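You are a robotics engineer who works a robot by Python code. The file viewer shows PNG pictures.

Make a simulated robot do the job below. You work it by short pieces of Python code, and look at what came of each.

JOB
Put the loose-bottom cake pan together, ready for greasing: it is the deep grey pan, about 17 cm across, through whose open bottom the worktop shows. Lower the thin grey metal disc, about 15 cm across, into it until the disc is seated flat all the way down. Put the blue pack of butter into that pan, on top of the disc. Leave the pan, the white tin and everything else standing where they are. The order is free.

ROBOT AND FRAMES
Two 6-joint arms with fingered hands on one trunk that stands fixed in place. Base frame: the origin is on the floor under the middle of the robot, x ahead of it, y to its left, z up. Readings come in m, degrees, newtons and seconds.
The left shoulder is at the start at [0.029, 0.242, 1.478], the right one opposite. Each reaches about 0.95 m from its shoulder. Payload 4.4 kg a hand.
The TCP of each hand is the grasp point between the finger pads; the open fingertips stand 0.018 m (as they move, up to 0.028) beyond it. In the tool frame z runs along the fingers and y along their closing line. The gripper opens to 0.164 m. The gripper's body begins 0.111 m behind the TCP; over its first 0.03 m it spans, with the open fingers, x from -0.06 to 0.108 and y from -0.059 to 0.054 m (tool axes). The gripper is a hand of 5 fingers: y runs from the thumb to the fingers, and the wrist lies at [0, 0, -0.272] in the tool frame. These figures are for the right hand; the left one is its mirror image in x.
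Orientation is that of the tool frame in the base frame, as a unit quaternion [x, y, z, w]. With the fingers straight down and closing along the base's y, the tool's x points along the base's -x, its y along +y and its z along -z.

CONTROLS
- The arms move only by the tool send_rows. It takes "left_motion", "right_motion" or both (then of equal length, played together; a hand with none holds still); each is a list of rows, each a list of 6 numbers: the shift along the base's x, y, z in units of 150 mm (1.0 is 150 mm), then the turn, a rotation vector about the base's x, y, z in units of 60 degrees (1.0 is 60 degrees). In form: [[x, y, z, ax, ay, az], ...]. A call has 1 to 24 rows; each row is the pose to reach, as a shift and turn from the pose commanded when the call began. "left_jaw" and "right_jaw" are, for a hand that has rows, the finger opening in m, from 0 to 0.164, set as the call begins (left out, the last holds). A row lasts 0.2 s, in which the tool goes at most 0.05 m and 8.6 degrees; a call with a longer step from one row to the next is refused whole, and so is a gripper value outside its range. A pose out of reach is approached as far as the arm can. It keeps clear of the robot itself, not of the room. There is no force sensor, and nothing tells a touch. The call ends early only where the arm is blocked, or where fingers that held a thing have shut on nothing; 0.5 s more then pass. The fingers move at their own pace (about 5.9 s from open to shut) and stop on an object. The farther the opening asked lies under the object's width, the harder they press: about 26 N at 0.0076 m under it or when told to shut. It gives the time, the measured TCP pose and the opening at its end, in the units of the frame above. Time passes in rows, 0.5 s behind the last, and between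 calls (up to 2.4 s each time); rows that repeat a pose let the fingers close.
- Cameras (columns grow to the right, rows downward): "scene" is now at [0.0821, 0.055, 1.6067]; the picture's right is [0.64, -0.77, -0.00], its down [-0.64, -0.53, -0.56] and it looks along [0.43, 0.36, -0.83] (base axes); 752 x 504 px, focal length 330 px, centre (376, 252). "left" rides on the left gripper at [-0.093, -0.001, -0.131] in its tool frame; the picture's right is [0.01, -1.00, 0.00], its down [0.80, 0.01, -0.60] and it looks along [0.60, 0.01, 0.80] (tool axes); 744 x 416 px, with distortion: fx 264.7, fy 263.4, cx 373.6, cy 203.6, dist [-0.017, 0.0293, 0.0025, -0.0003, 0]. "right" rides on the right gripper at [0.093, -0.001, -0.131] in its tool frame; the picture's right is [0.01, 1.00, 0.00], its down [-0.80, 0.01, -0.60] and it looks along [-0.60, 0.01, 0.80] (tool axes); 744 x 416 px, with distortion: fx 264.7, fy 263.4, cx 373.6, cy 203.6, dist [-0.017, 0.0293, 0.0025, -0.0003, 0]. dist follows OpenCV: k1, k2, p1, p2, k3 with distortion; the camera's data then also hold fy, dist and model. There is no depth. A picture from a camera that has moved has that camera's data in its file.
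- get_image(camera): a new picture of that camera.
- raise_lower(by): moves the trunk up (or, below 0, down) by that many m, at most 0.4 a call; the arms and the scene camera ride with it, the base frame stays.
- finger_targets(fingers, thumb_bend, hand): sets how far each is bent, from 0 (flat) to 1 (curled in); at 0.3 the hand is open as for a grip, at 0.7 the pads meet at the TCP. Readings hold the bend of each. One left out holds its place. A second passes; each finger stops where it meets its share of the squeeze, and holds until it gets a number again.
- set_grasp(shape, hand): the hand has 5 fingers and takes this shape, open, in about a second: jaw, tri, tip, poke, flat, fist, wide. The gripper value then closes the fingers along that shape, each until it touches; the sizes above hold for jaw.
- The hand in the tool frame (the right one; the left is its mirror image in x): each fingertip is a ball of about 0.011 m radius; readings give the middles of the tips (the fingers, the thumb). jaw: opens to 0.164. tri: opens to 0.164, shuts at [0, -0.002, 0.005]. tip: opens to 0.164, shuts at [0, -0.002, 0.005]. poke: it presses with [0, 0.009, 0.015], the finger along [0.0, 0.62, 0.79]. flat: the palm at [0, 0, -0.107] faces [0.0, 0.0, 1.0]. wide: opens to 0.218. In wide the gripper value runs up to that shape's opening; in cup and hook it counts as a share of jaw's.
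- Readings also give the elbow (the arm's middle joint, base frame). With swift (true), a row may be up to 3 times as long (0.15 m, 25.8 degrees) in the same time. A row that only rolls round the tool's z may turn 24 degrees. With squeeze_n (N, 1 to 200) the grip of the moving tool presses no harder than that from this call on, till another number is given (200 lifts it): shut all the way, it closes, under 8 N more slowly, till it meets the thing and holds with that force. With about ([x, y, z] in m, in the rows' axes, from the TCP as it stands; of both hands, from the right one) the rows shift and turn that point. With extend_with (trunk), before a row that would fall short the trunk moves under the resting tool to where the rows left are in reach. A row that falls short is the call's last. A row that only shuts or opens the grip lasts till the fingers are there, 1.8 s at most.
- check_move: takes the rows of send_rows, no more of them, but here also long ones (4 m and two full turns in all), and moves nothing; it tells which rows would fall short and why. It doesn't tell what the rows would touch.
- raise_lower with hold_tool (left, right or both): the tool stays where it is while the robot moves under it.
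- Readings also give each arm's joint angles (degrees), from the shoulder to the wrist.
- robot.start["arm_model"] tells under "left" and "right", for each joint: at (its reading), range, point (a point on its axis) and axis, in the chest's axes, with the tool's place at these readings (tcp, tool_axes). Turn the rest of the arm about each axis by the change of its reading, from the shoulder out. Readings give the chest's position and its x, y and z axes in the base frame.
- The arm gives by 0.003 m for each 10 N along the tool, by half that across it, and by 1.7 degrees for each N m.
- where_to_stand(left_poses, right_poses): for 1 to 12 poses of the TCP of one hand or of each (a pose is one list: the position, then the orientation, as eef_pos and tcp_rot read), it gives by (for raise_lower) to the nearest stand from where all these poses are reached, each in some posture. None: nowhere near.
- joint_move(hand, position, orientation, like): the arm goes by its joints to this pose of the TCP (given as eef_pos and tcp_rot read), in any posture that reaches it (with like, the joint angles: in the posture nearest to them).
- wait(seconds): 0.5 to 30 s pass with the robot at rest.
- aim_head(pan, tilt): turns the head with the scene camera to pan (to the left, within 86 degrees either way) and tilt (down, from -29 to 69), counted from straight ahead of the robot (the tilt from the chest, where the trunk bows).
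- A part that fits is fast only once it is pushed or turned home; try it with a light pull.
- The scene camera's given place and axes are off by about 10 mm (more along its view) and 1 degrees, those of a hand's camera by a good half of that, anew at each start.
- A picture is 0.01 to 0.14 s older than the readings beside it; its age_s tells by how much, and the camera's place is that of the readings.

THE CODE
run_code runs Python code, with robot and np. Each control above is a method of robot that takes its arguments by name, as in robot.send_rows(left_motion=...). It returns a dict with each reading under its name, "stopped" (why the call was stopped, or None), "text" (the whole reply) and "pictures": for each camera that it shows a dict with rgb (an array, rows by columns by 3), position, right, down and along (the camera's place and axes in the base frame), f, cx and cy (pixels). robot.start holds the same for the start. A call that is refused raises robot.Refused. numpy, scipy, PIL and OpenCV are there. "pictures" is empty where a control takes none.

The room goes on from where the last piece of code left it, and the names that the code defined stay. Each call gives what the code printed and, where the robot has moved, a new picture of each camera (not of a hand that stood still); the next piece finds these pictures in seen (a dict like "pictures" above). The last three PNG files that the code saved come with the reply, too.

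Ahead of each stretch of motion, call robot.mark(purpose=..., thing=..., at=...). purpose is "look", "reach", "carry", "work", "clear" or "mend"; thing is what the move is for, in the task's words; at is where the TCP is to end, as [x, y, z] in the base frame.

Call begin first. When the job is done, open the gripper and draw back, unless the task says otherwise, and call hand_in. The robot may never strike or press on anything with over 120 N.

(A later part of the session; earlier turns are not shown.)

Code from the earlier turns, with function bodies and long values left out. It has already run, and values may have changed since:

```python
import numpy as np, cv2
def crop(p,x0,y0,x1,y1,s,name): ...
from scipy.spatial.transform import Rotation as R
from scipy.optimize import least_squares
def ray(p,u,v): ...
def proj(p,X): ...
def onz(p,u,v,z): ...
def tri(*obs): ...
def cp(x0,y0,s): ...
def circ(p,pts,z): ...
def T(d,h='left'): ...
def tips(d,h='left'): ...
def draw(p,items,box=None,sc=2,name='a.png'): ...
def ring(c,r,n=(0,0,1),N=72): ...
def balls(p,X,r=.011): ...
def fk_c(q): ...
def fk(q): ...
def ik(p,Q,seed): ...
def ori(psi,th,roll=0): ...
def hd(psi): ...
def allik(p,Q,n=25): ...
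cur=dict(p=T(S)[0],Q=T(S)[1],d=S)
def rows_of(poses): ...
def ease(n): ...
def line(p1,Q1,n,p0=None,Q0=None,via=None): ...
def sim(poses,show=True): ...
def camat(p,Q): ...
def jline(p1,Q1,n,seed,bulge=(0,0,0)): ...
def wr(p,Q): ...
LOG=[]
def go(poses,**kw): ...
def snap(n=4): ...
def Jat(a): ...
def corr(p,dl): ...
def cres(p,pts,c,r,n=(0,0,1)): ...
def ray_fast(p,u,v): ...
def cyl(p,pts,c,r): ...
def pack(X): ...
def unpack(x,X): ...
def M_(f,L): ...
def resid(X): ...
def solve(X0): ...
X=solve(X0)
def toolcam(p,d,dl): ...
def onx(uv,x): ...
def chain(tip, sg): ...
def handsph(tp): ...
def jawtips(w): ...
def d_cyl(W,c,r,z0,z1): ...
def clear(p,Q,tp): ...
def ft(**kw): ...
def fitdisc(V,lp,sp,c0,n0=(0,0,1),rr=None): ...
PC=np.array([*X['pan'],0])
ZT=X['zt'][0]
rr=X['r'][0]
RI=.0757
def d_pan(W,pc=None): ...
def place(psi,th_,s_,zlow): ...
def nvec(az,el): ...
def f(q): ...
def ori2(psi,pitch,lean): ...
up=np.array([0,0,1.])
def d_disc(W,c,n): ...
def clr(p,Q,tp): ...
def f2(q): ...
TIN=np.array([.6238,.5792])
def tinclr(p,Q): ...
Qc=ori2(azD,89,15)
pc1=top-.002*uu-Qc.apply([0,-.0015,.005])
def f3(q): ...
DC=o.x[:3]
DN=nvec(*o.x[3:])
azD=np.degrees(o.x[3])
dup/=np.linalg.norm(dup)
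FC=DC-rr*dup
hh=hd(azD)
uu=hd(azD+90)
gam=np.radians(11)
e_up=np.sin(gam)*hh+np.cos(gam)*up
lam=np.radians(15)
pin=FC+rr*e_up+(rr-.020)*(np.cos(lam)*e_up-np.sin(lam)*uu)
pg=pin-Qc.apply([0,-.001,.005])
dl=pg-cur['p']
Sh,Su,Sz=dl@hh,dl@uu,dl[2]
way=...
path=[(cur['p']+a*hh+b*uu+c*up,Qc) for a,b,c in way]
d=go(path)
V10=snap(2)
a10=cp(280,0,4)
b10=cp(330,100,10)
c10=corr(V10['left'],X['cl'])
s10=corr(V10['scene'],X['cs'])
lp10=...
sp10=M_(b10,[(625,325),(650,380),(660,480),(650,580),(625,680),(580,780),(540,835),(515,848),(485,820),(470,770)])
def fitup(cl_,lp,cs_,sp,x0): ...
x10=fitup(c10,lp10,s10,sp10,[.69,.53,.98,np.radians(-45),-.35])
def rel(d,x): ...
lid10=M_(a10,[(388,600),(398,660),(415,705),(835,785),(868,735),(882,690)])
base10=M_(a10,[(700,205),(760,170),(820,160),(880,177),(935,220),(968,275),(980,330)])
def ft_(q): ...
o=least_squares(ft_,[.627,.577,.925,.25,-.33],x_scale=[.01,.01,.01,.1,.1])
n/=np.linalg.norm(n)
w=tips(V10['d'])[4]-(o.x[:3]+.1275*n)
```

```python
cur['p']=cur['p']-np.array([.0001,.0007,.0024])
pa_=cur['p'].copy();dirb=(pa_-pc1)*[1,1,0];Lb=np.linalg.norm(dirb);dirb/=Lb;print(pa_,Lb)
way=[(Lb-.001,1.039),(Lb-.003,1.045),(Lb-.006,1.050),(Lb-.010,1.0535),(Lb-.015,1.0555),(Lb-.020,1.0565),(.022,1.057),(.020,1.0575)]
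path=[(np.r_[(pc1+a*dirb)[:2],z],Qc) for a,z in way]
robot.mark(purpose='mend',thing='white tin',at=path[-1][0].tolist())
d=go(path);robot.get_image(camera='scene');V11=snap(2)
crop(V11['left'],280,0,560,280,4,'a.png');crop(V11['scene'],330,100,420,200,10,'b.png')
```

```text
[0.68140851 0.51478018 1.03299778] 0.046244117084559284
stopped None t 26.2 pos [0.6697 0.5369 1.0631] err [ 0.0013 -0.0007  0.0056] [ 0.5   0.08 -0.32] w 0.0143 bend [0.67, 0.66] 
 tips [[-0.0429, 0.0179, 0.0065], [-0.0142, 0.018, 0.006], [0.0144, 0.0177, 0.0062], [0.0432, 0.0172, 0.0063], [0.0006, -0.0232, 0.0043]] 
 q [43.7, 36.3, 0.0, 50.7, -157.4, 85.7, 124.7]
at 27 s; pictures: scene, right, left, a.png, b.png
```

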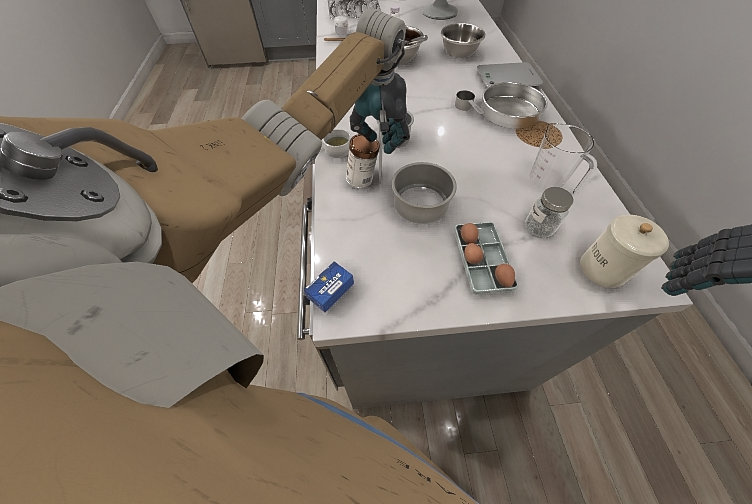

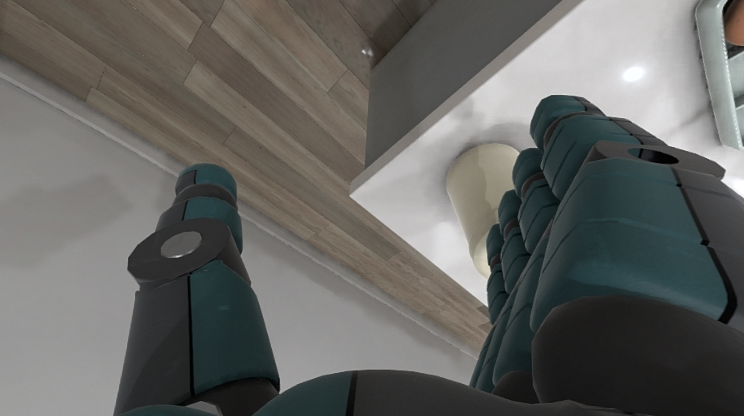

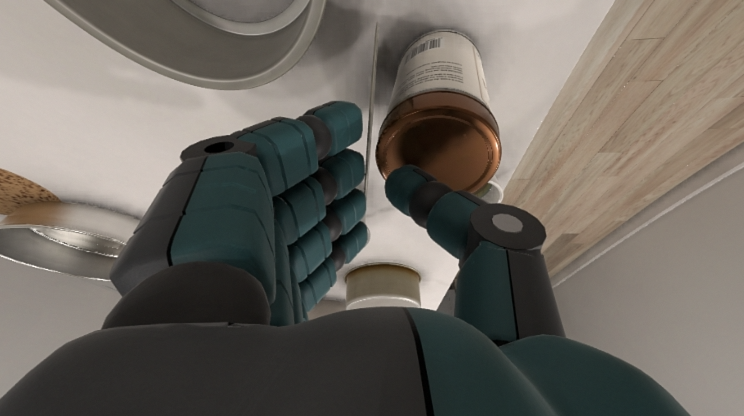

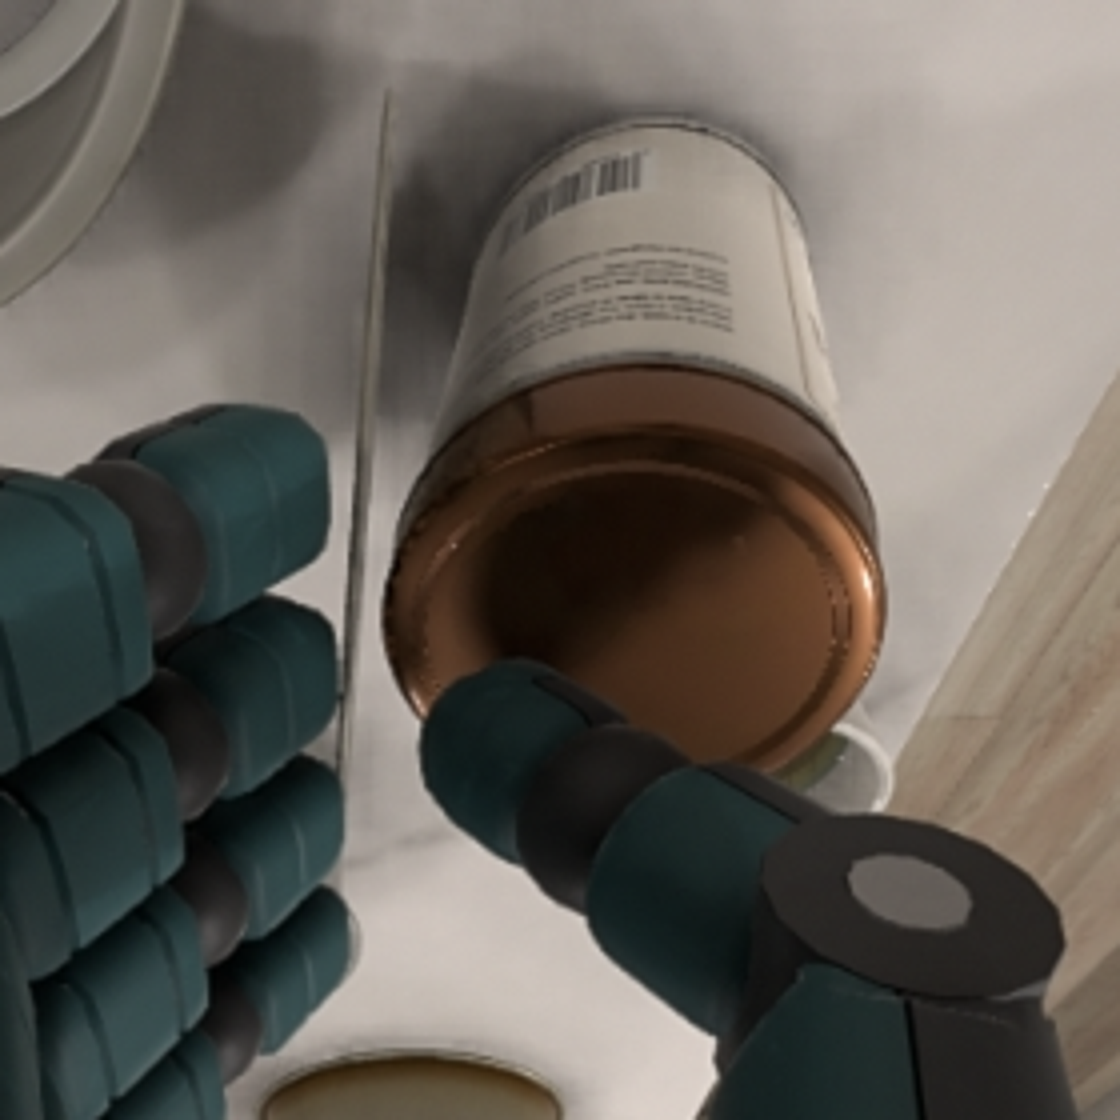

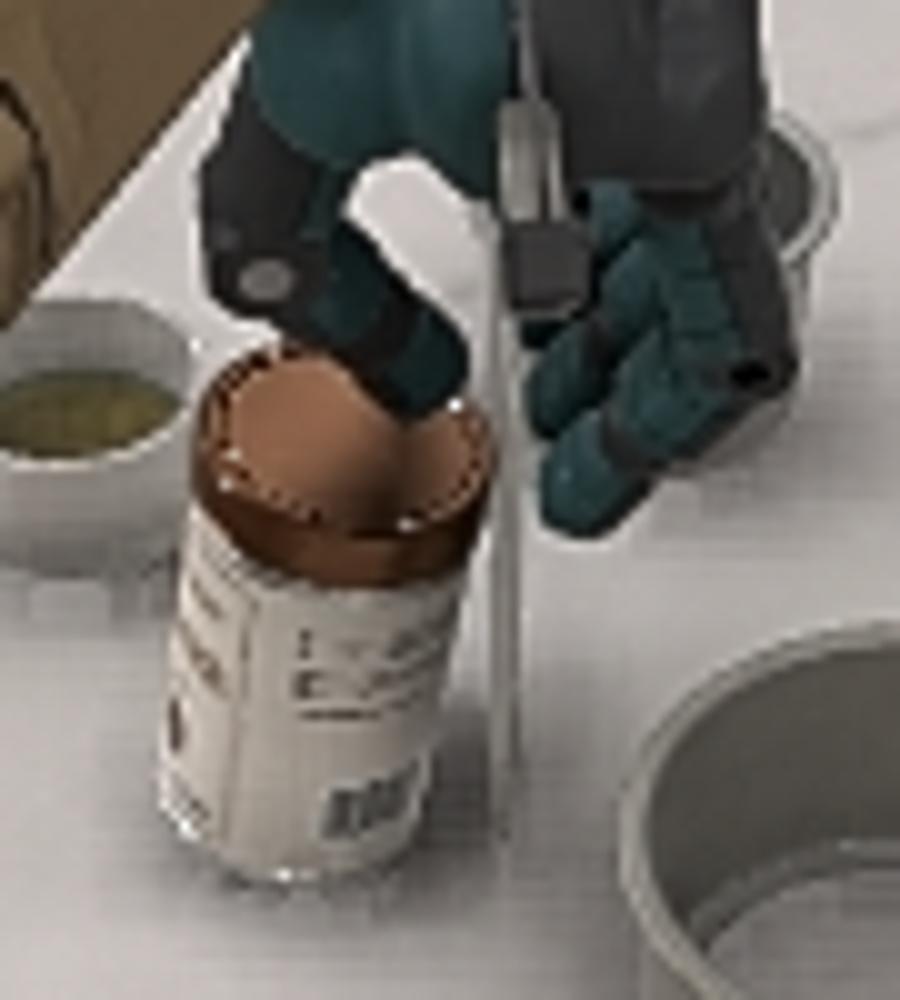

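```python
way=[(.0185,1.060),(.0175,1.062),(.017,1.0635),(.017,1.0645),(.017,1.0655)]
path=[(np.r_[(pc1+a*dirb)[:2],z],Qc) for a,z in way]
d=go(path);robot.get_image(camera='scene');V12=snap(2)
crop(V12['left'],280,0,560,280,4,'a.png');crop(V12['scene'],330,100,420,200,10,'b.png')
```

```text
stopped None t 28.0 pos [0.6669 0.5411 1.0661] err [-0.      0.0009  0.0006] [-0.18 -0.08 -0.3 ] w 0.0134 bend [0.67, 0.67] 
 tips [[-0.0429, 0.0179, 0.0065], [-0.0142, 0.018, 0.006], [0.0144, 0.0177, 0.0062], [0.0432, 0.0172, 0.0063], [-0.0006, -0.0207, 0.0049]] 
 q [42.9, 37.1, 0.0, 52.2, -156.1, 86.6, 124.9]
at 28 s; pictures: scene, left, a.png, b.png
```

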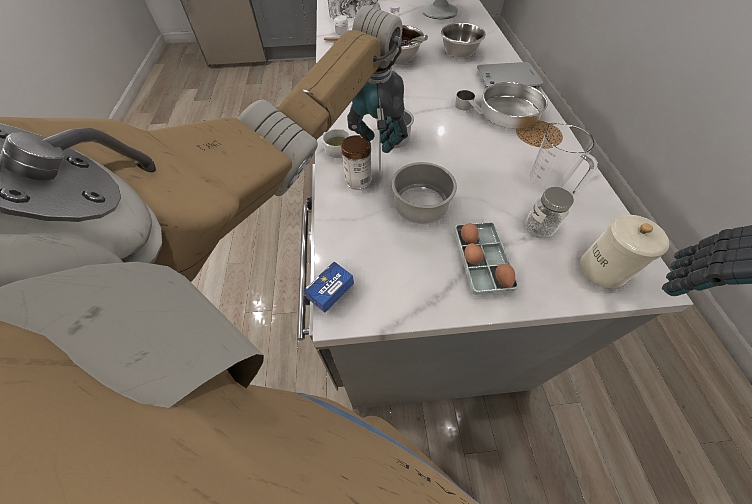

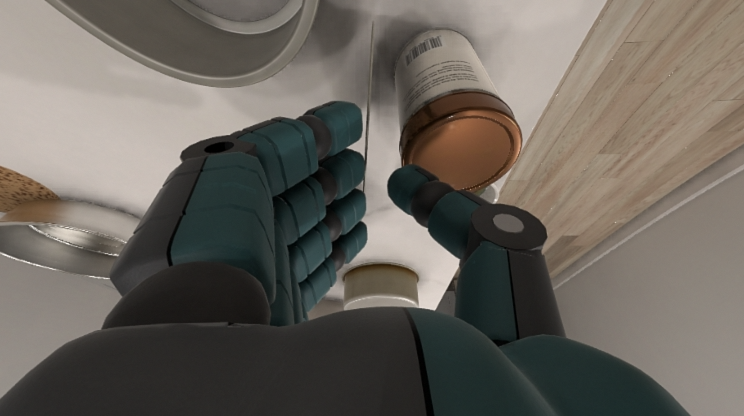

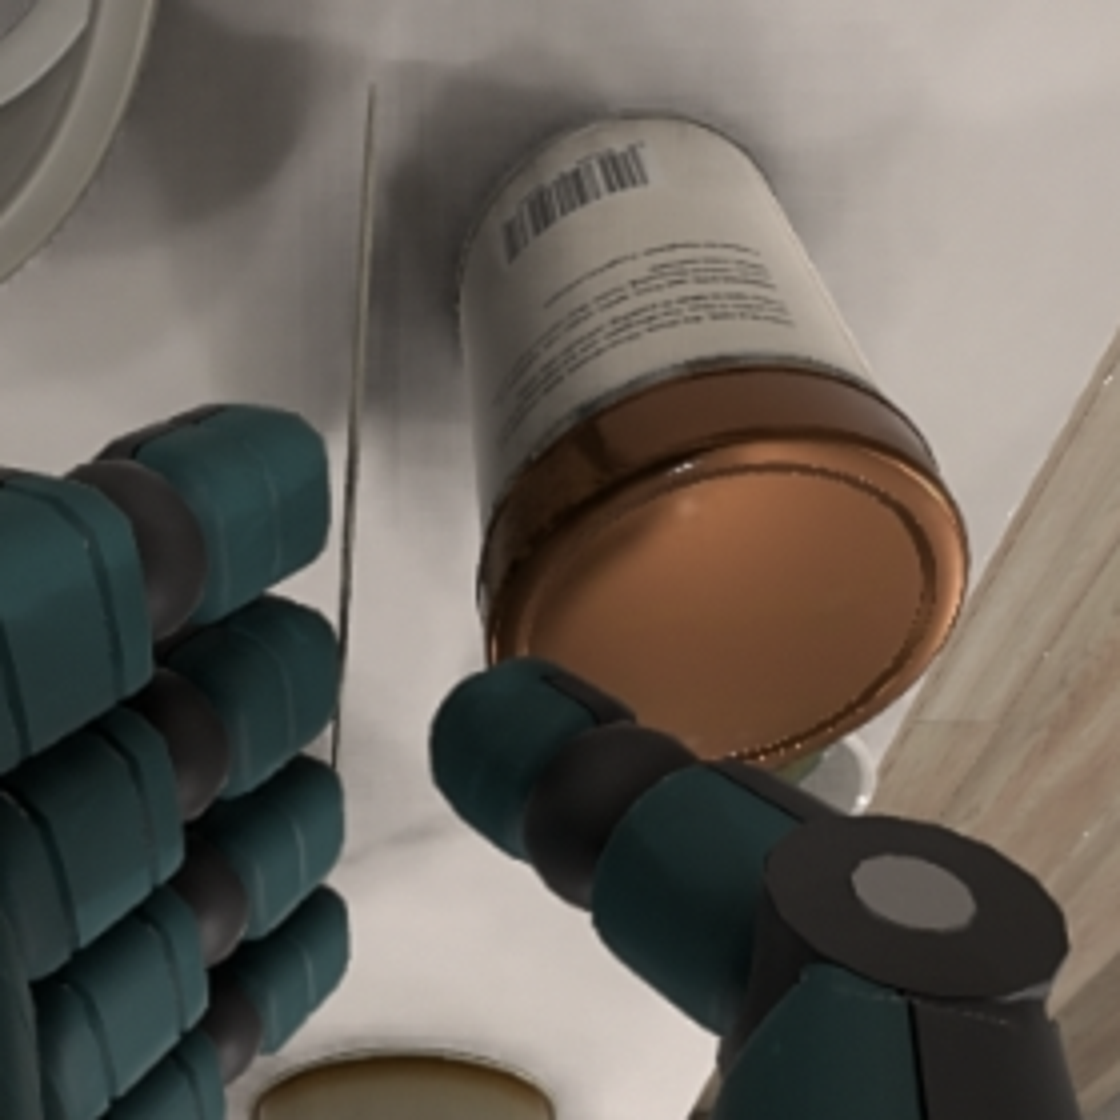

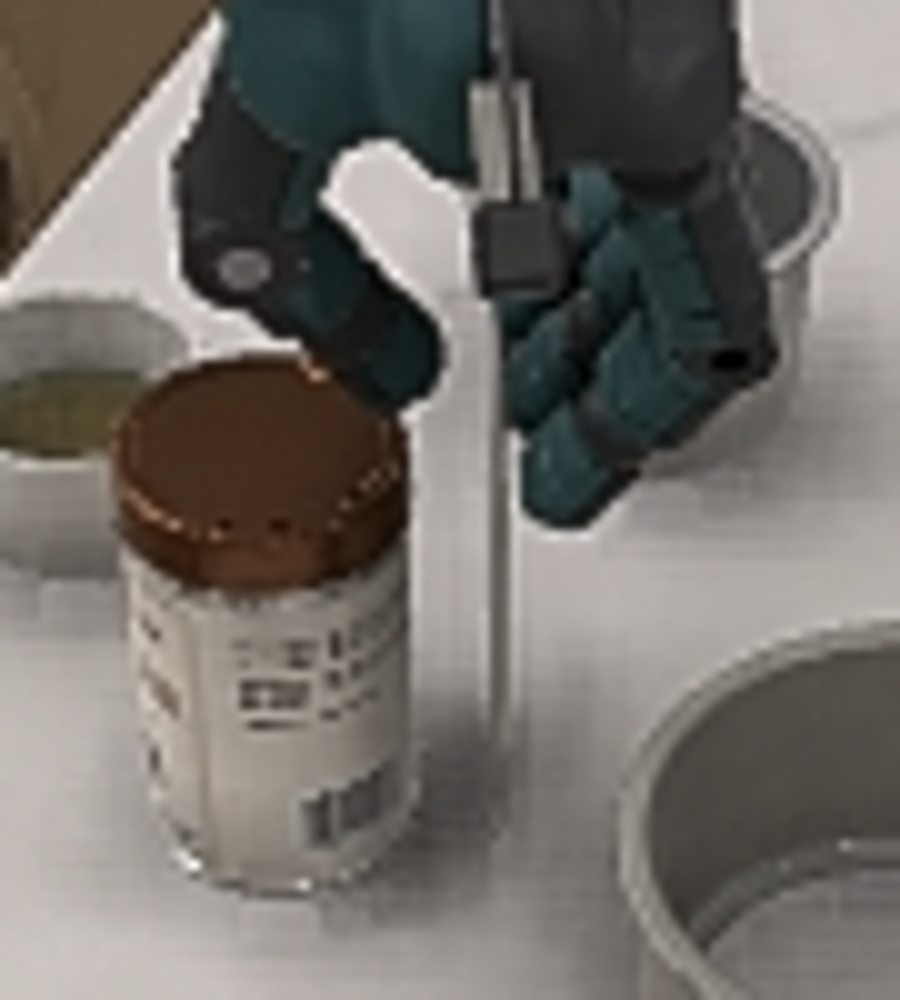

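```python
c12=corr(V12['left'],X['cl']);s12=corr(V12['scene'],X['cs'])
print('lid',circ(c12,M_(a10,[(486,640),(760,762),(850,728),(920,672),(960,610),(970,565)]),1.038),circ(s12,M_(b10,[(160,825),(210,875),(285,893),(355,875),(405,835)]),ZT))
ln=M_(a10,[(372,90),(366,230),(357,390),(348,540),(341,660),(335,750)])
def f4(q):
    n=nvec(q[3],q[4]);uv=proj(c12,ring(q[:3],rr,n,360));us=proj(s12,ring(q[:3],rr,n,360))
    return np.r_[[265*(ray(c12,*u)[1]@n) for u in ln],1000*(c12['position']-q[:3])@n,uv[:,1].min()-a10(372,84)[1],cres(s12,M_(b10,[(488,400),(487,550),(488,720),(512,520),(509,660),(504,800)]),q[:3],rr,n),1000*(q[2]-rr*np.cos(q[4])-.9092)]
o=least_squares(f4,[.672,.54,.982,np.radians(-45),-.07],x_scale=[.01,.01,.01,.1,.1]);x12=o.x;print(x12[:3],np.degrees(x12[3:]),o.fun.round(1));rel(V12['d'],x12)
DC=x12[:3];DN=nvec(*x12[3:]);dup=up-DN*DN[2];dup/=np.linalg.norm(dup);FC=DC-rr*dup
def tinclr(p,Q,w,rad=.0195):
    H=chain([0,-.014-w/2,.004],-1);H[:,3]=np.maximum(H[:,3],rad);return (d_cyl(p+Q.apply(H[:,:3]),TIN,.041,.9,1.038)-H[:,3]).min()
print('now',tinclr(T(cur['d'])[0],Qc,.014))
for g_ in [14,16,18,20]:
  for dep in [.014,.019]:
    gam=np.radians(g_);e_up=np.sin(gam)*hh+np.cos(gam)*up
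    pin=FC+rr*e_up+(rr-dep)*(np.cos(lam)*e_up-np.sin(lam)*uu)
    pg=pin-Qc.apply([0,.002,.004]);dl=pg-cur['p'];print(g_,dep,pg.round(4),(dl@hh).round(4),(dl@uu).round(4),dl[2].round(4),tinclr(pg,Qc,.006).round(4),ik(pg,Qc,cur['d']['left_joint angles'])[0].round(0))
```

```text
lid (array([0.6211, 0.5808, 0.0403]), np.float64(0.0006)) (array([0.6248, 0.5812, 0.0388]), np.float64(0.0006))
[0.67525651 0.54136032 0.98198118] [-49.64389156  -0.45417131] [ 0.1 -0.2 -0.2 -0.   0.   0.3 -0.3 -0.   0.3  0.4  0.6  1.1  0.7  0.3
  0. ]
tips: height [ 0.0155  0.0133  0.0106  0.0078 -0.0264] depth [-0.008  -0.0043 -0.0102 -0.0245 -0.0062] u [-0.0448 -0.0173  0.0103  0.038  -0.0075]
floor contact [0.6749 0.5418 0.9092] was [0.6732 0.5448 0.9091]
now 0.004370384620388485
14 0.014 [0.6842 0.5097 1.0387] 0.0338 -0.0095 -0.0268 0.0061 [  46.   32.    0.   46. -160.   83.  126.]
14 0.019 [0.6843 0.5114 1.0341] 0.0326 -0.0082 -0.0314 0.0023 [  46.   32.    0.   45. -160.   82.  126.]
16 0.014 [0.6873 0.5066 1.0376] 0.0381 -0.0095 -0.0279 0.009 [  46.   32.    0.   44. -161.   82.  126.]
16 0.019 [0.6873 0.5084 1.0329] 0.0368 -0.0082 -0.0326 0.0052 [  46.   32.    0.   43. -161.   81.  126.]
18 0.014 [0.6904 0.5035 1.0362] 0.0425 -0.0095 -0.0293 0.0117 [  47.   31.    0.   43. -161.   82.  126.]
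18 0.019 [0.6903 0.5055 1.0317] 0.041 -0.0082 -0.0338 0.0076 [  47.   31.    0.   42. -161.   81.  126.]
20 0.014 [0.6935 0.5005 1.0348] 0.0467 -0.0095 -0.0307 0.0142 [  48.   31.    0.   42. -162.   81.  126.]
20 0.019 [0.6932 0.5026 1.0302] 0.0451 -0.0082 -0.0353 0.0103 [  48.   31.    0.   41. -162.   80.  126.]
at 28 s; pictures: none, as the robot has not moved
```

```python
pz=cur['p'].copy()
way=[(.004,0,0),(.010,-.001,-.002),(.016,-.002,-.0055),(.022,-.003,-.011),(.027,-.004,-.017),(.030,-.005,-.021)]
path=[(pz+a*hh+b*uu+c*up,Qc) for a,b,c in way]
print([round(tinclr(p,Q,.006),4) for p,Q in path])
robot.mark(purpose='mend',thing='thin grey metal disc',at=[.688,.508,1.034])
d=go(path,left_jaw=.006,squeeze_n=15);robot.get_image(camera='scene');V13=snap(2)
crop(V13['left'],280,0,560,280,4,'a.png');crop(V13['scene'],330,100,420,200,10,'b.png')
```

```text
[np.float64(0.0042), np.float64(0.0042), np.float64(0.0046), np.float64(0.0059), np.float64(0.0061), np.float64(0.006)]
stopped None t 30.3 pos [0.6839 0.5145 1.0458] err [-0.0008 -0.001   0.0013] [-0.08 -0.04 -0.28] w 0.0049 bend [0.68, 0.69] 
 tips [[-0.0427, 0.0144, 0.0065], [-0.0132, 0.0149, 0.0064], [0.0144, 0.0154, 0.0067], [0.0423, 0.015, 0.0068], [-0.001, -0.0182, 0.0047]] 
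 q [45.4, 33.4, 0.0, 46.9, -159.4, 83.2, 125.5]
at 30 s; pictures: scene, left, a.png, b.png
```

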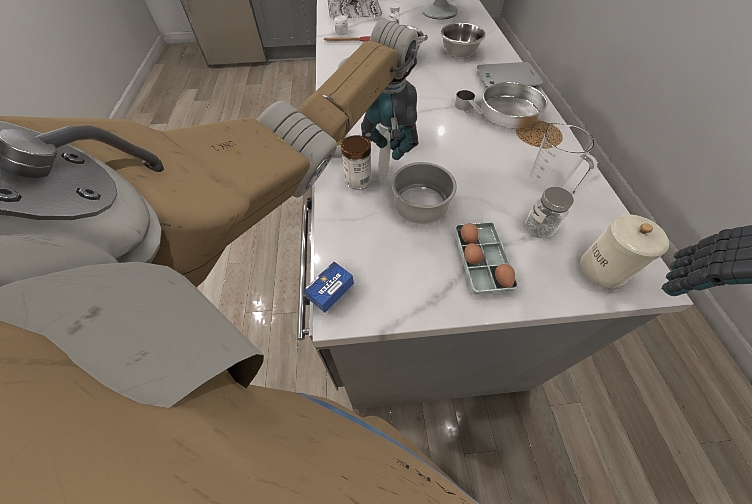

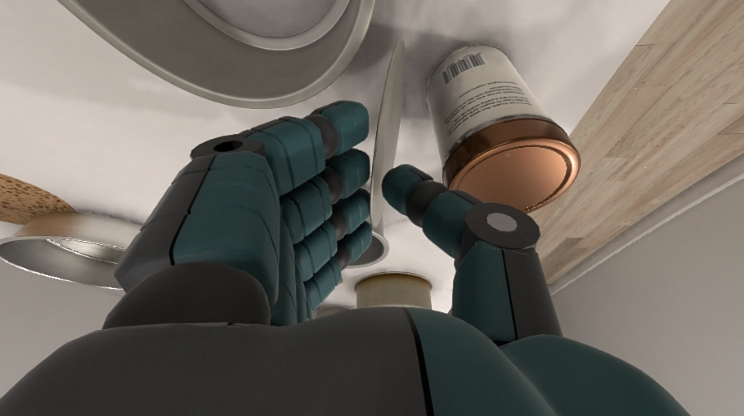

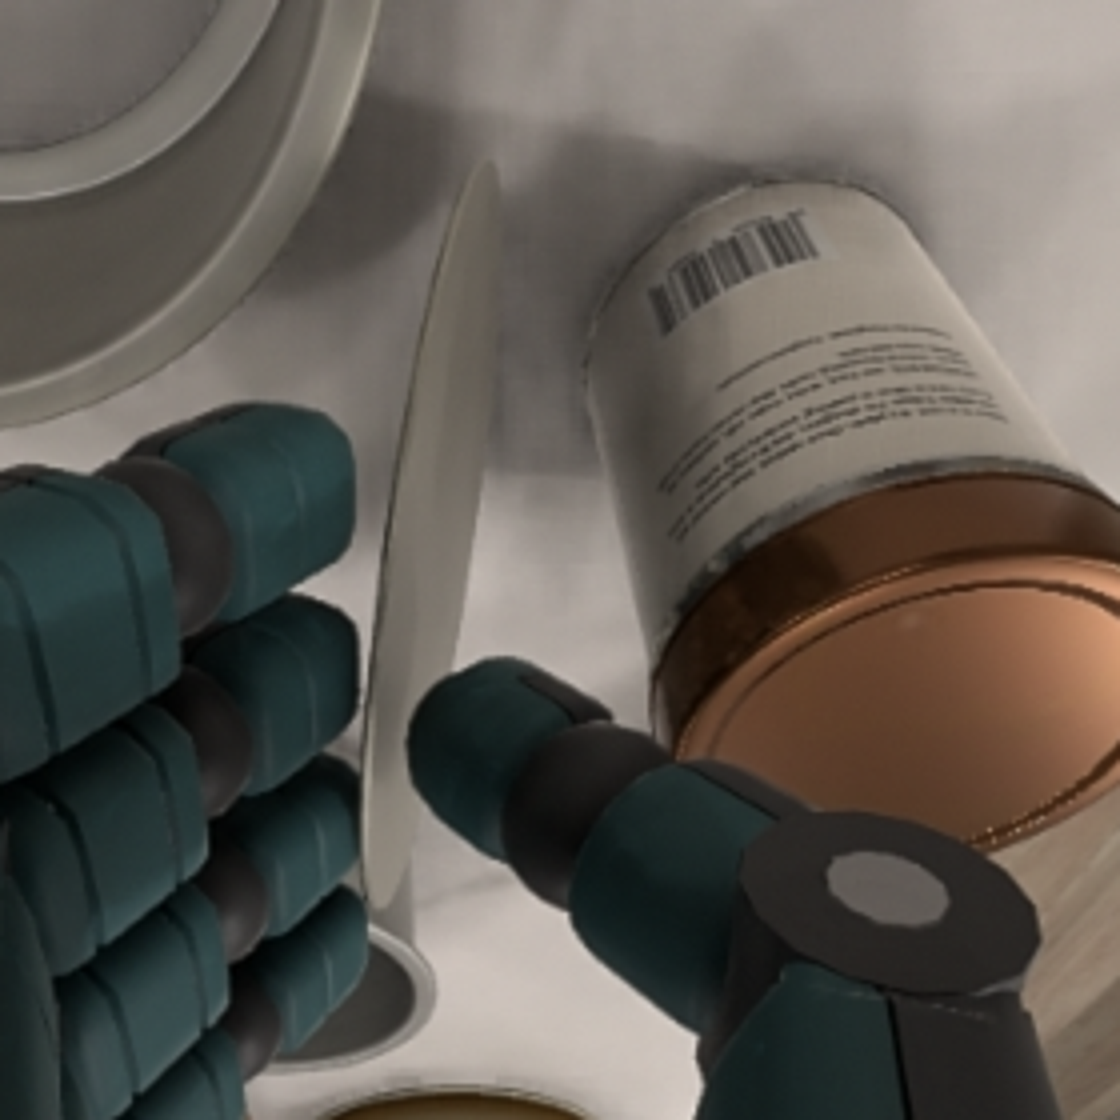

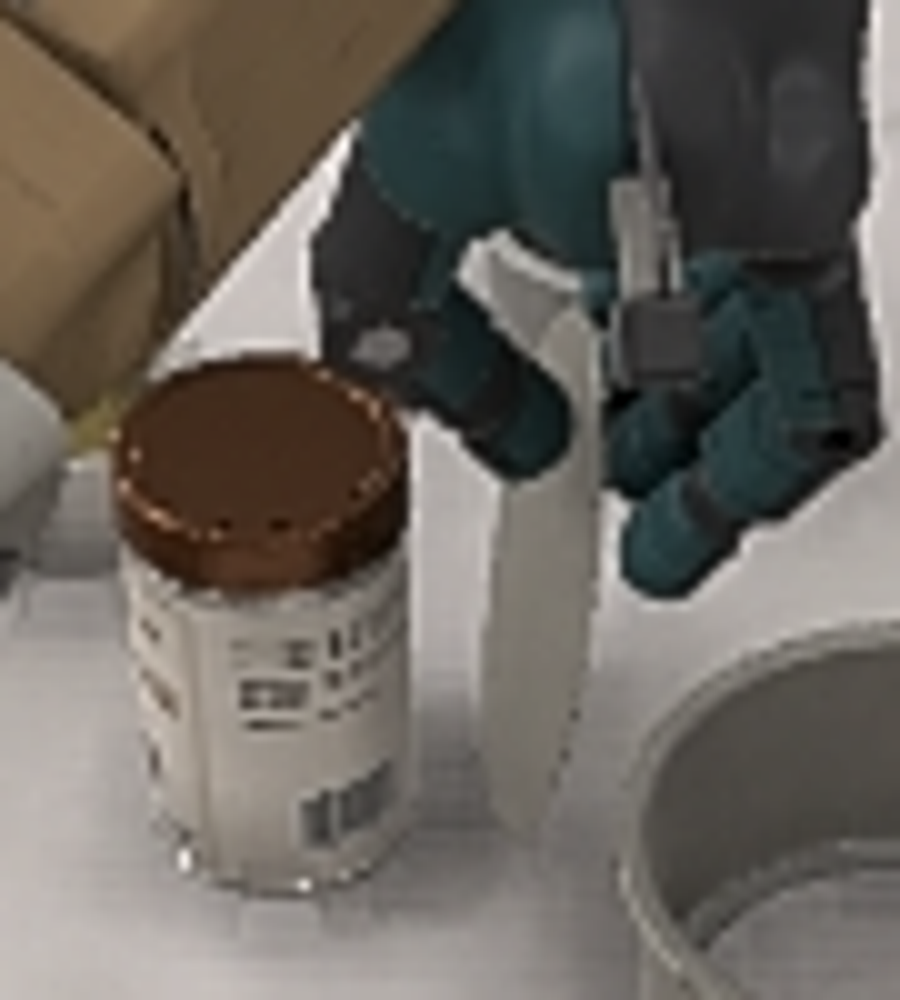

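```python
c13=corr(V13['left'],X['cl']);s13=corr(V13['scene'],X['cs'])
lp13=M_(a10,[(488,158),(465,195),(438,280),(410,400),(387,540),(368,690),(362,820),(369,885),(385,910),(402,880),(415,830),(458,640),(480,490),(494,340),(500,220)])
sp13=M_(b10,[(578,306),(595,350),(600,500),(590,640),(570,760),(545,830),(525,846),(498,810),(480,720),(485,600),(500,500),(550,340)])
x13=fitup(c13,lp13,s13,sp13,[.682,.532,.98,np.radians(-46),-.22]);rel(V13['d'],x13)
t,Q=T(V13['d']);print('tool',Q.inv().apply(x13[:3]-t),Q.inv().apply(nvec(*x13[3:])))
```

```text
[0.683  0.5329 0.9817] [-46.  -11.6] [-0.  -1.1 -0.6  0.1  0.2  0.6  0.3 -0.7  0.5  0.6 -0.3  0.1  0.  -0.3
  0.2  0.2  0.3  0.3  0.7  1.2  1.6  1.3 -0.4  0.2  0.  -0.3 -1.3] low 0.9103732559402906
tips: height [ 0.0191  0.0175  0.0161  0.0138 -0.016 ] depth [-0.0004  0.009   0.0064 -0.0065  0.0146] u [-0.0514 -0.023   0.0038  0.0307 -0.0121]
floor contact [0.6728 0.5434 0.9104] was [0.6749 0.5418 0.9092]
tool [-0.00462161 -0.01488241  0.06487011] [-0.07057609  0.97555226  0.20812689]
at 30 s; pictures: none, as the robot has not moved
```

```python
pz=cur['p'].copy()
way=[(.002,-.001,-.003),(.004,-.003,-.0075),(.005,-.004,-.0105)]
path=[(pz+a*hh+b*uu+c*up,Qc) for a,b,c in way]
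print([round(tinclr(p,Q,.006),4) for p,Q in path])
d=go(path)
if np.abs(T(d)[0]-cur['p']).max()<.003:
    d=go([path[-1]],left_jaw=0.0,squeeze_n=18)
robot.get_image(camera='scene');V14=snap(2)
crop(V14['left'],280,0,560,280,4,'a.png');crop(V14['scene'],330,100,420,200,10,'b.png')
```

```text
[np.float64(0.0061), np.float64(0.005), np.float64(0.0044)]
stopped None t 31.3 pos [0.6835 0.5099 1.0351] err [-0.002   0.0007  0.0011] [-0.14  0.06 -0.17] w 0.0049 bend [0.68, 0.69] 
 tips [[-0.0427, 0.0144, 0.0065], [-0.0132, 0.0149, 0.0064], [0.0144, 0.0154, 0.0067], [0.0423, 0.015, 0.0068], [-0.001, -0.0182, 0.0047]] 
 q [45.3, 32.5, 0.0, 45.8, -160.2, 81.9, 125.8]
stopped None t 32.4 pos [0.6832 0.5096 1.0349] err [-0.0023  0.0004  0.0009] [-0.14  0.06 -0.17] w 0.0001 bend [0.71, 0.71] 
 tips [[-0.0427, 0.0099, 0.0058], [-0.0142, 0.0102, 0.0069], [0.0141, 0.0101, 0.0067], [0.0426, 0.0098, 0.0058], [-0.0002, -0.0136, 0.0018]] 
 q [45.1, 32.4, 0.0, 46.1, -160.1, 81.9, 125.8]
at 32 s; pictures: scene, left, a.png, b.png
```

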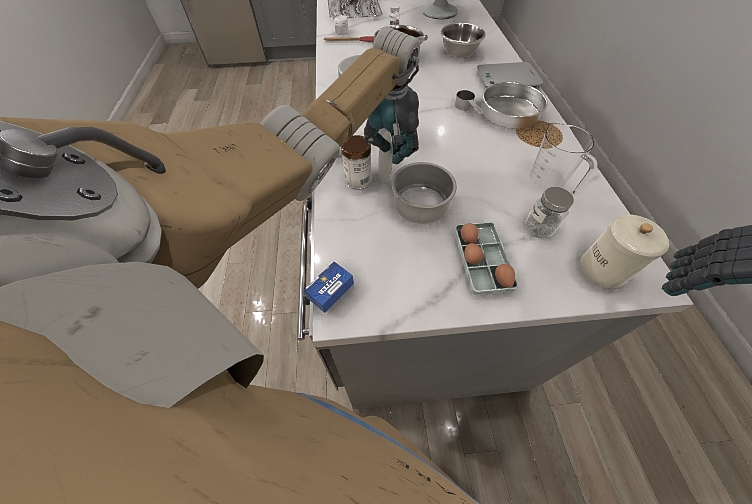

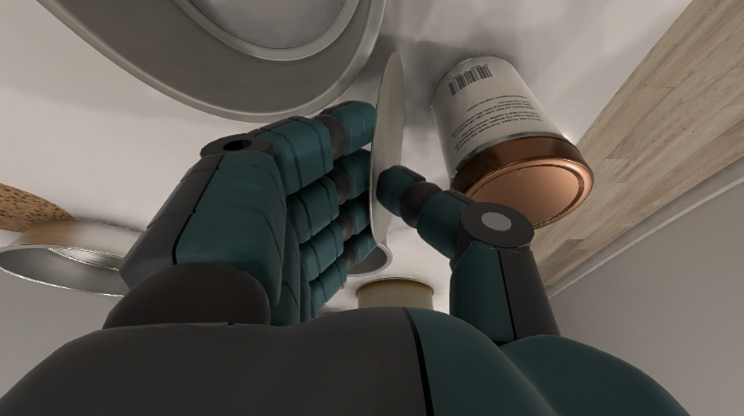

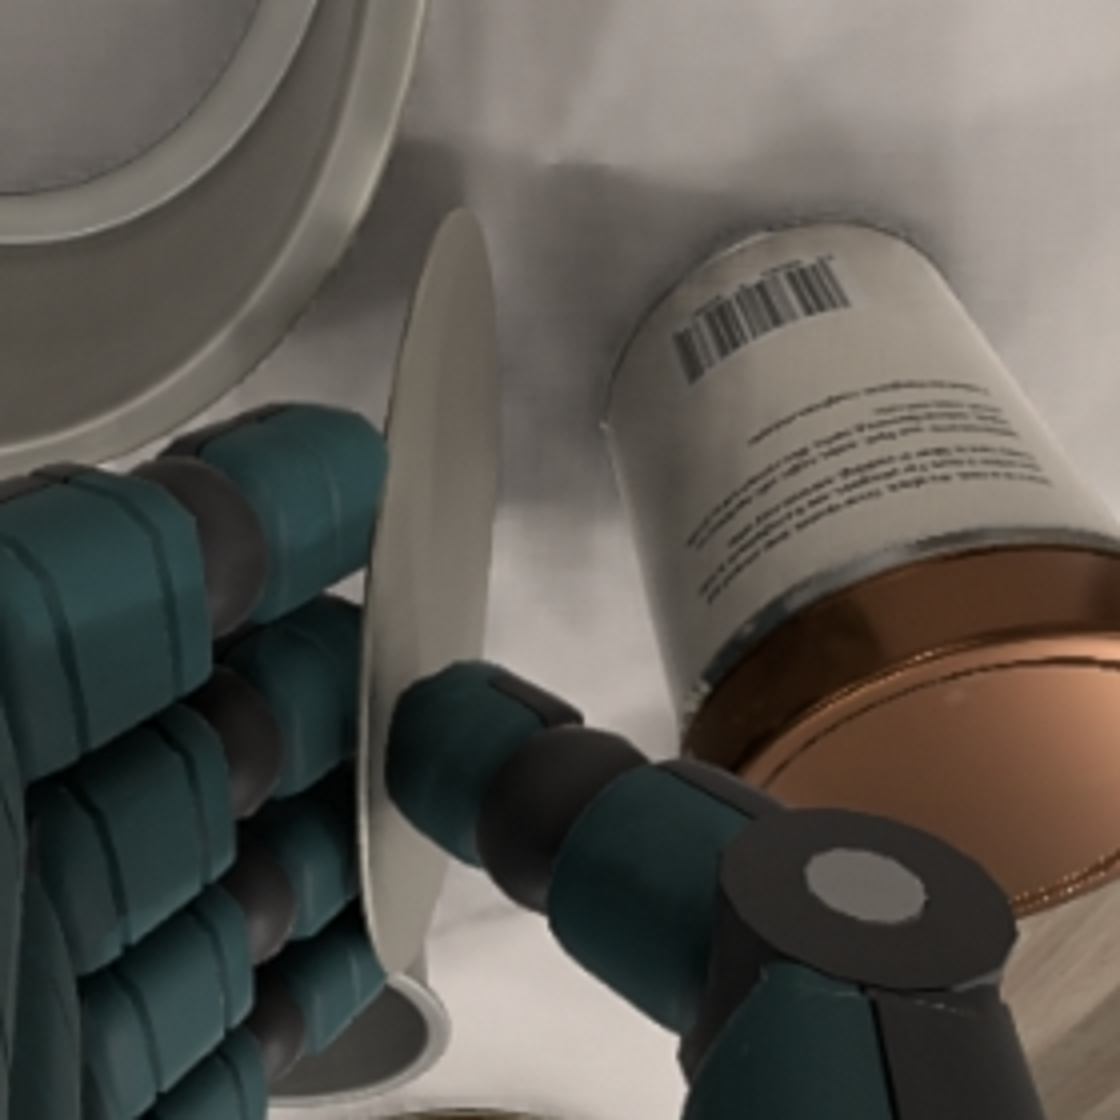

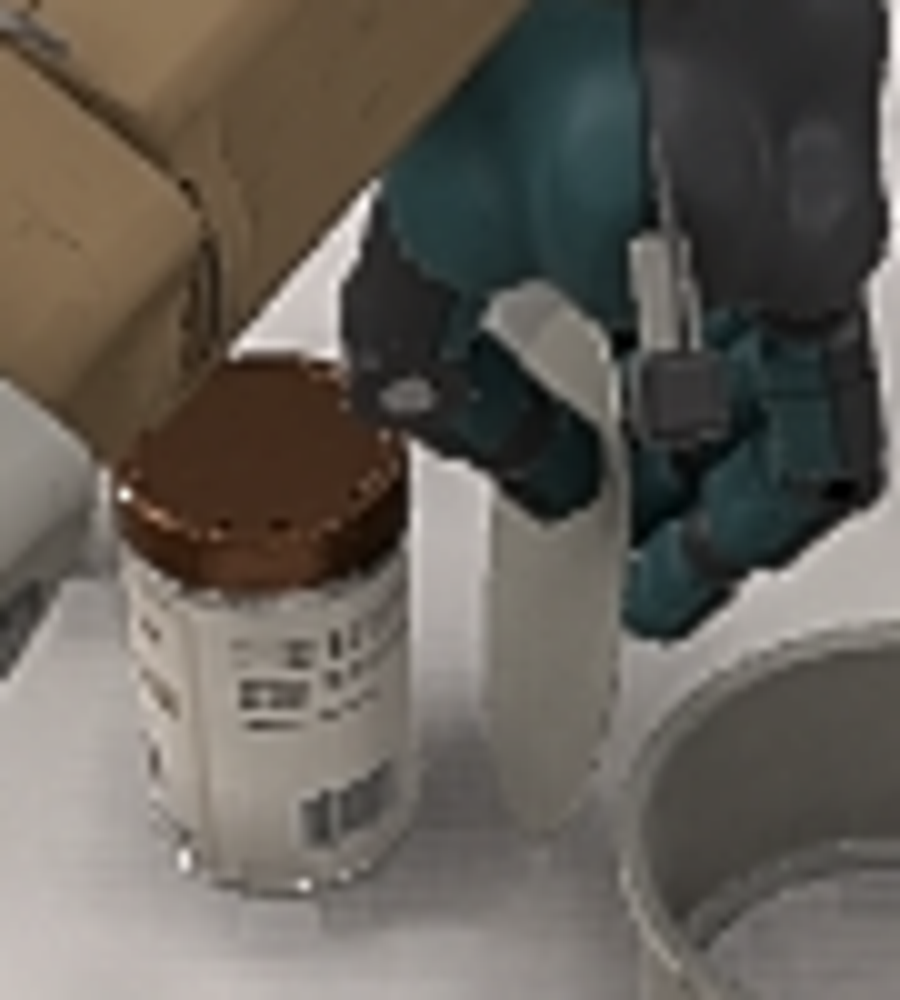

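```python
tcs=[toolcam(V['left'],V['d'],X['cl']) for V in LOG if V is not V10]
print(np.std([t['position'] for t in tcs],0))
tc=dict(tcs[0])
for k in ['position','right','down','along']: tc[k]=np.mean([t[k] for t in tcs],0)
def fithand(pts,d,x0=(0,-.012,.056,0,.2)):
    o=least_squares(lambda q:cres(tc,pts,q[:3],rr,[q[3],1,q[4]]),x0,x_scale=[.01,.01,.01,.1,.1]);c=o.x[:3];n=np.array([o.x[3],1,o.x[4]]);n/=np.linalg.norm(n)
    W=np.array(d['left_fingertips'])-c;h=W@n
    print('c',c.round(4),'n',n.round(3),'ang',np.degrees(np.arctan2(n[2],n[1])).round(1),'rms',np.sqrt((o.fun**2).mean()).round(2),'h',h.round(4),'depth',(rr-np.linalg.norm(W-np.outer(h,n),axis=1)).round(4));return c,n
lp14=M_(a10,[(462,207),(440,228),(412,300),(390,420),(372,560),(361,700),(360,820),(368,920),(380,960),(393,974),(410,960),(432,915),(484,650),(494,520),(497,390),(492,280),(480,228)])
ct,nt=fithand(lp14,V14['d'])
robot.mark(purpose='carry',thing='thin grey metal disc',at=[.64,.39,1.01])
d=go(line(cur['p']+[0,0,.015]+.002*hh,Qc,4));robot.get_image(camera='scene');V15=snap(2)
draw(dict(tc,rgb=V15['left']['rgb']),[(ring(ct,rr,nt),(255,0,0))],(320,30,470,260),5,'a.png')
draw(dict(tc,rgb=V14['left']['rgb']),[(ring(ct,rr,nt),(255,0,0))],(320,30,470,260),5,'b.png')
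```

```text
[0.0005987  0.00059244 0.00100502]
c [ 0.0016 -0.0142  0.0549] n [0.005 0.973 0.232] ang 13.4 rms 0.22 h [ 0.0118  0.0125  0.0125  0.0122 -0.0117] depth [0.0034 0.018  0.0188 0.0055 0.0209]
stopped None t 33.5 pos [0.6855 0.5077 1.0491] err [-0.0014 -0.0001  0.0001] [-0.08 -0.04 -0.28] w 0.0001 bend [0.71, 0.71] 
 tips [[-0.0427, 0.0099, 0.0058], [-0.0142, 0.0102, 0.0069], [0.0141, 0.0101, 0.0067], [0.0426, 0.0098, 0.0058], [-0.0005, -0.0121, 0.0031]] 
 q [45.7, 32.9, 0.0, 47.6, -159.9, 84.0, 126.1]
at 34 s; pictures: scene, left, a.png, b.png
```

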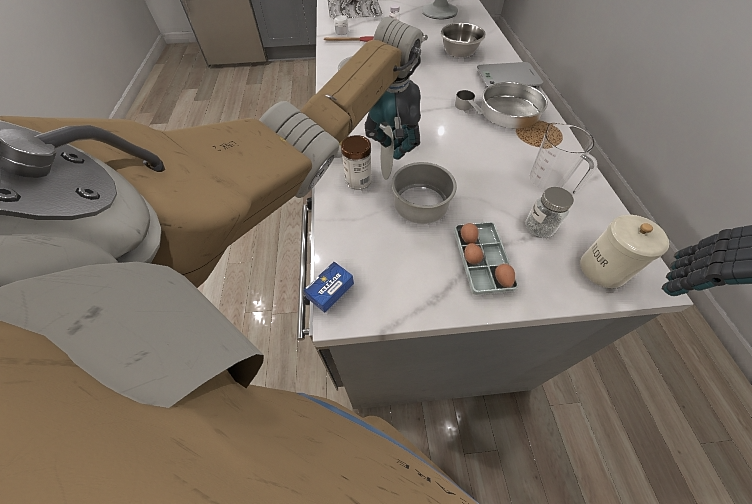

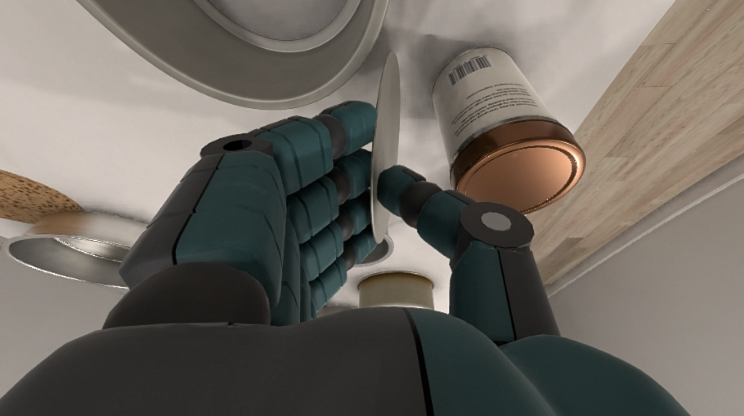

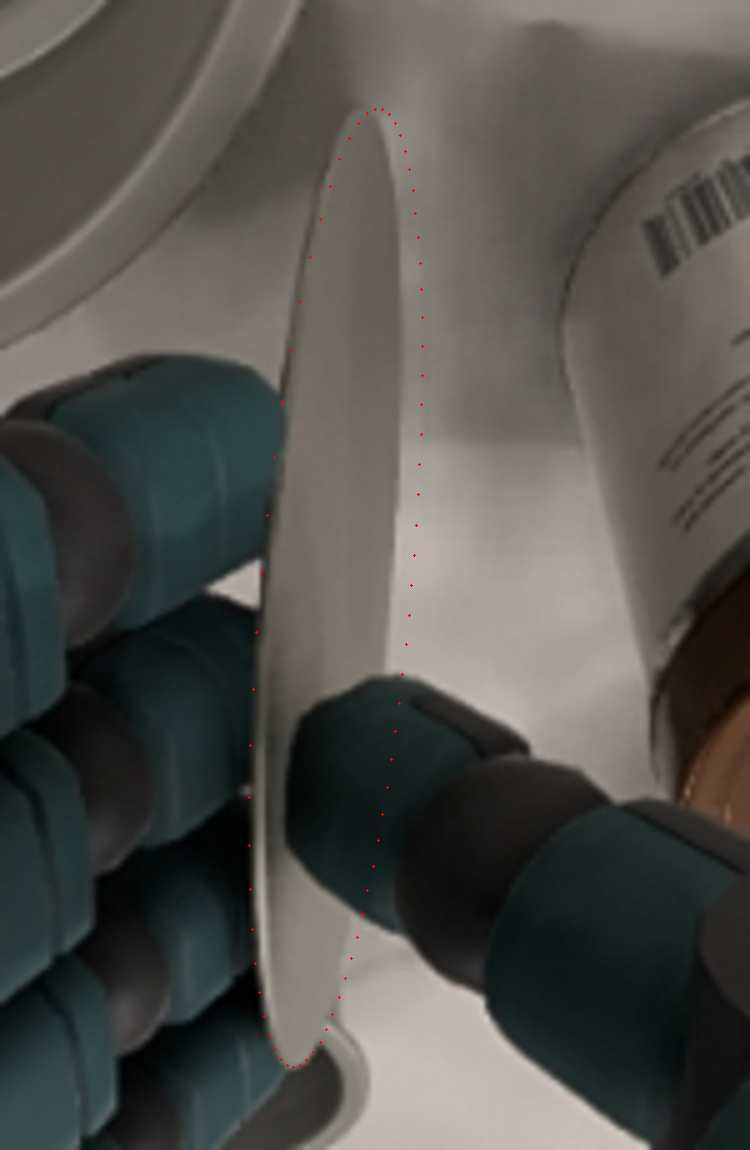

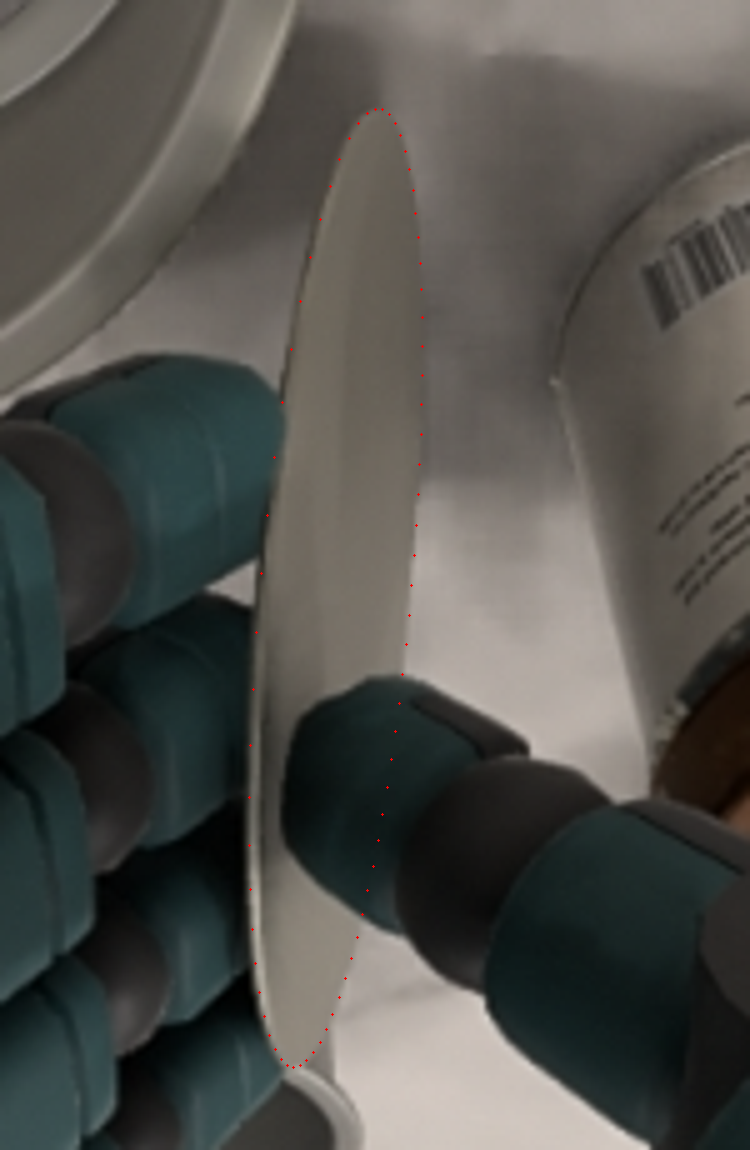

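```python
a15=cp(320,30,5)
ct,nt=fithand(M_(a15,[(365,109),(342,135),(315,210),(290,335),(265,540),(255,700),(254,860),(262,990),(275,1048),(293,1068),(314,1050),(338,985),(387,665),(397,520),(402,370),(399,230),(387,140)]),V15['d'])
tp=np.array(V15['d']['left_fingertips'])
print('finger pip',onx((237,145),-.0565),'model',chain(tp[0],1)[8],'dip',onx(a15(40,550),-.043),'model',chain(tp[0],1)[3])
angD=np.degrees(np.arctan2(nt[2],nt[1]))
def place(psi,th_,s_,zlow,fb=True,ct_=None,nt_=None,lat=0):
    ct_=ct if ct_ is None else ct_;nt_=nt if nt_ is None else nt_
    a=np.degrees(np.arctan2(nt_[2],nt_[1]))
    Q=ori(psi,th_+a,180) if fb else ori(psi,th_-a)
    c=PC+s_*hd(psi)+lat*hd(psi+90)+[0,0,zlow+rr*np.sin(np.radians(th_))]
    return c-Q.apply(ct_),Q
def sag(da):
    piv=np.array([0,-.002,.004]);Rr=R.from_euler('x',da,degrees=True);return piv+Rr.apply(ct-piv),Rr.apply(nt)
for fb_ in [True,False]:
  c_,n_=sag(-4 if fb_ else 4)
  for th_ in ([40,42,44,46] if fb_ else [48,50,52,54]):
    sm_=np.sin(np.radians(th_))*np.sqrt(RI**2-rr**2)
    p,Q=place(-20,th_,sm_,ZT+.002,fb_,c_,n_);H=handsph(tp);W=p+Q.apply(H[:,:3]);dp=d_pan(W)-H[:,3]
    print(fb_,th_,'smax',sm_.round(4),'low edge',(sm_+rr*np.cos(np.radians(th_))).round(4),'fingers',dp[:56].min().round(4),'thumb',dp[56:].min().round(4),p.round(4))
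crop(V15['left'],90,0,400,120,4,'a.png')
crop(V14['left'],90,0,400,130,4,'b.png')
```

```text
c [ 0.0016 -0.0126  0.0549] n [0.006 0.979 0.203] ang 11.7 rms 0.22 h [ 0.0118  0.0125  0.0126  0.0123 -0.01  ] depth [0.0039 0.0188 0.0195 0.0061 0.0219]
finger pip [-0.0565  0.0469 -0.0557] model [-0.0427      0.05136987 -0.04934753  0.0155    ] dip [-0.043   0.0219 -0.0202] model [-0.0427      0.0254512  -0.01488032  0.0126875 ]
True 40 smax 0.0134 low edge 0.0691 fingers -0.0098 thumb 0.0468 [0.6368 0.394  0.9942]
True 42 smax 0.0139 low edge 0.068 fingers -0.0052 thumb 0.0495 [0.6384 0.3934 0.9976]
True 44 smax 0.0145 low edge 0.0668 fingers -0.0007 thumb 0.0523 [0.6402 0.3928 1.001 ]
True 46 smax 0.015 low edge 0.0655 fingers 0.0038 thumb 0.0552 [0.6419 0.3921 1.0042]
False 48 smax 0.0155 low edge 0.0642 fingers 0.0305 thumb -0.0091 [0.6442 0.3878 1.0091]
False 50 smax 0.016 low edge 0.0627 fingers 0.0327 thumb -0.004 [0.6461 0.3872 1.012 ]
False 52 smax 0.0164 low edge 0.0612 fingers 0.0347 thumb 0.0007 [0.648  0.3865 1.0148]
False 54 smax 0.0169 low edge 0.0596 fingers 0.0367 thumb 0.0055 [0.6499 0.3858 1.0175]
at 34 s; pictures: a.png, b.png
```

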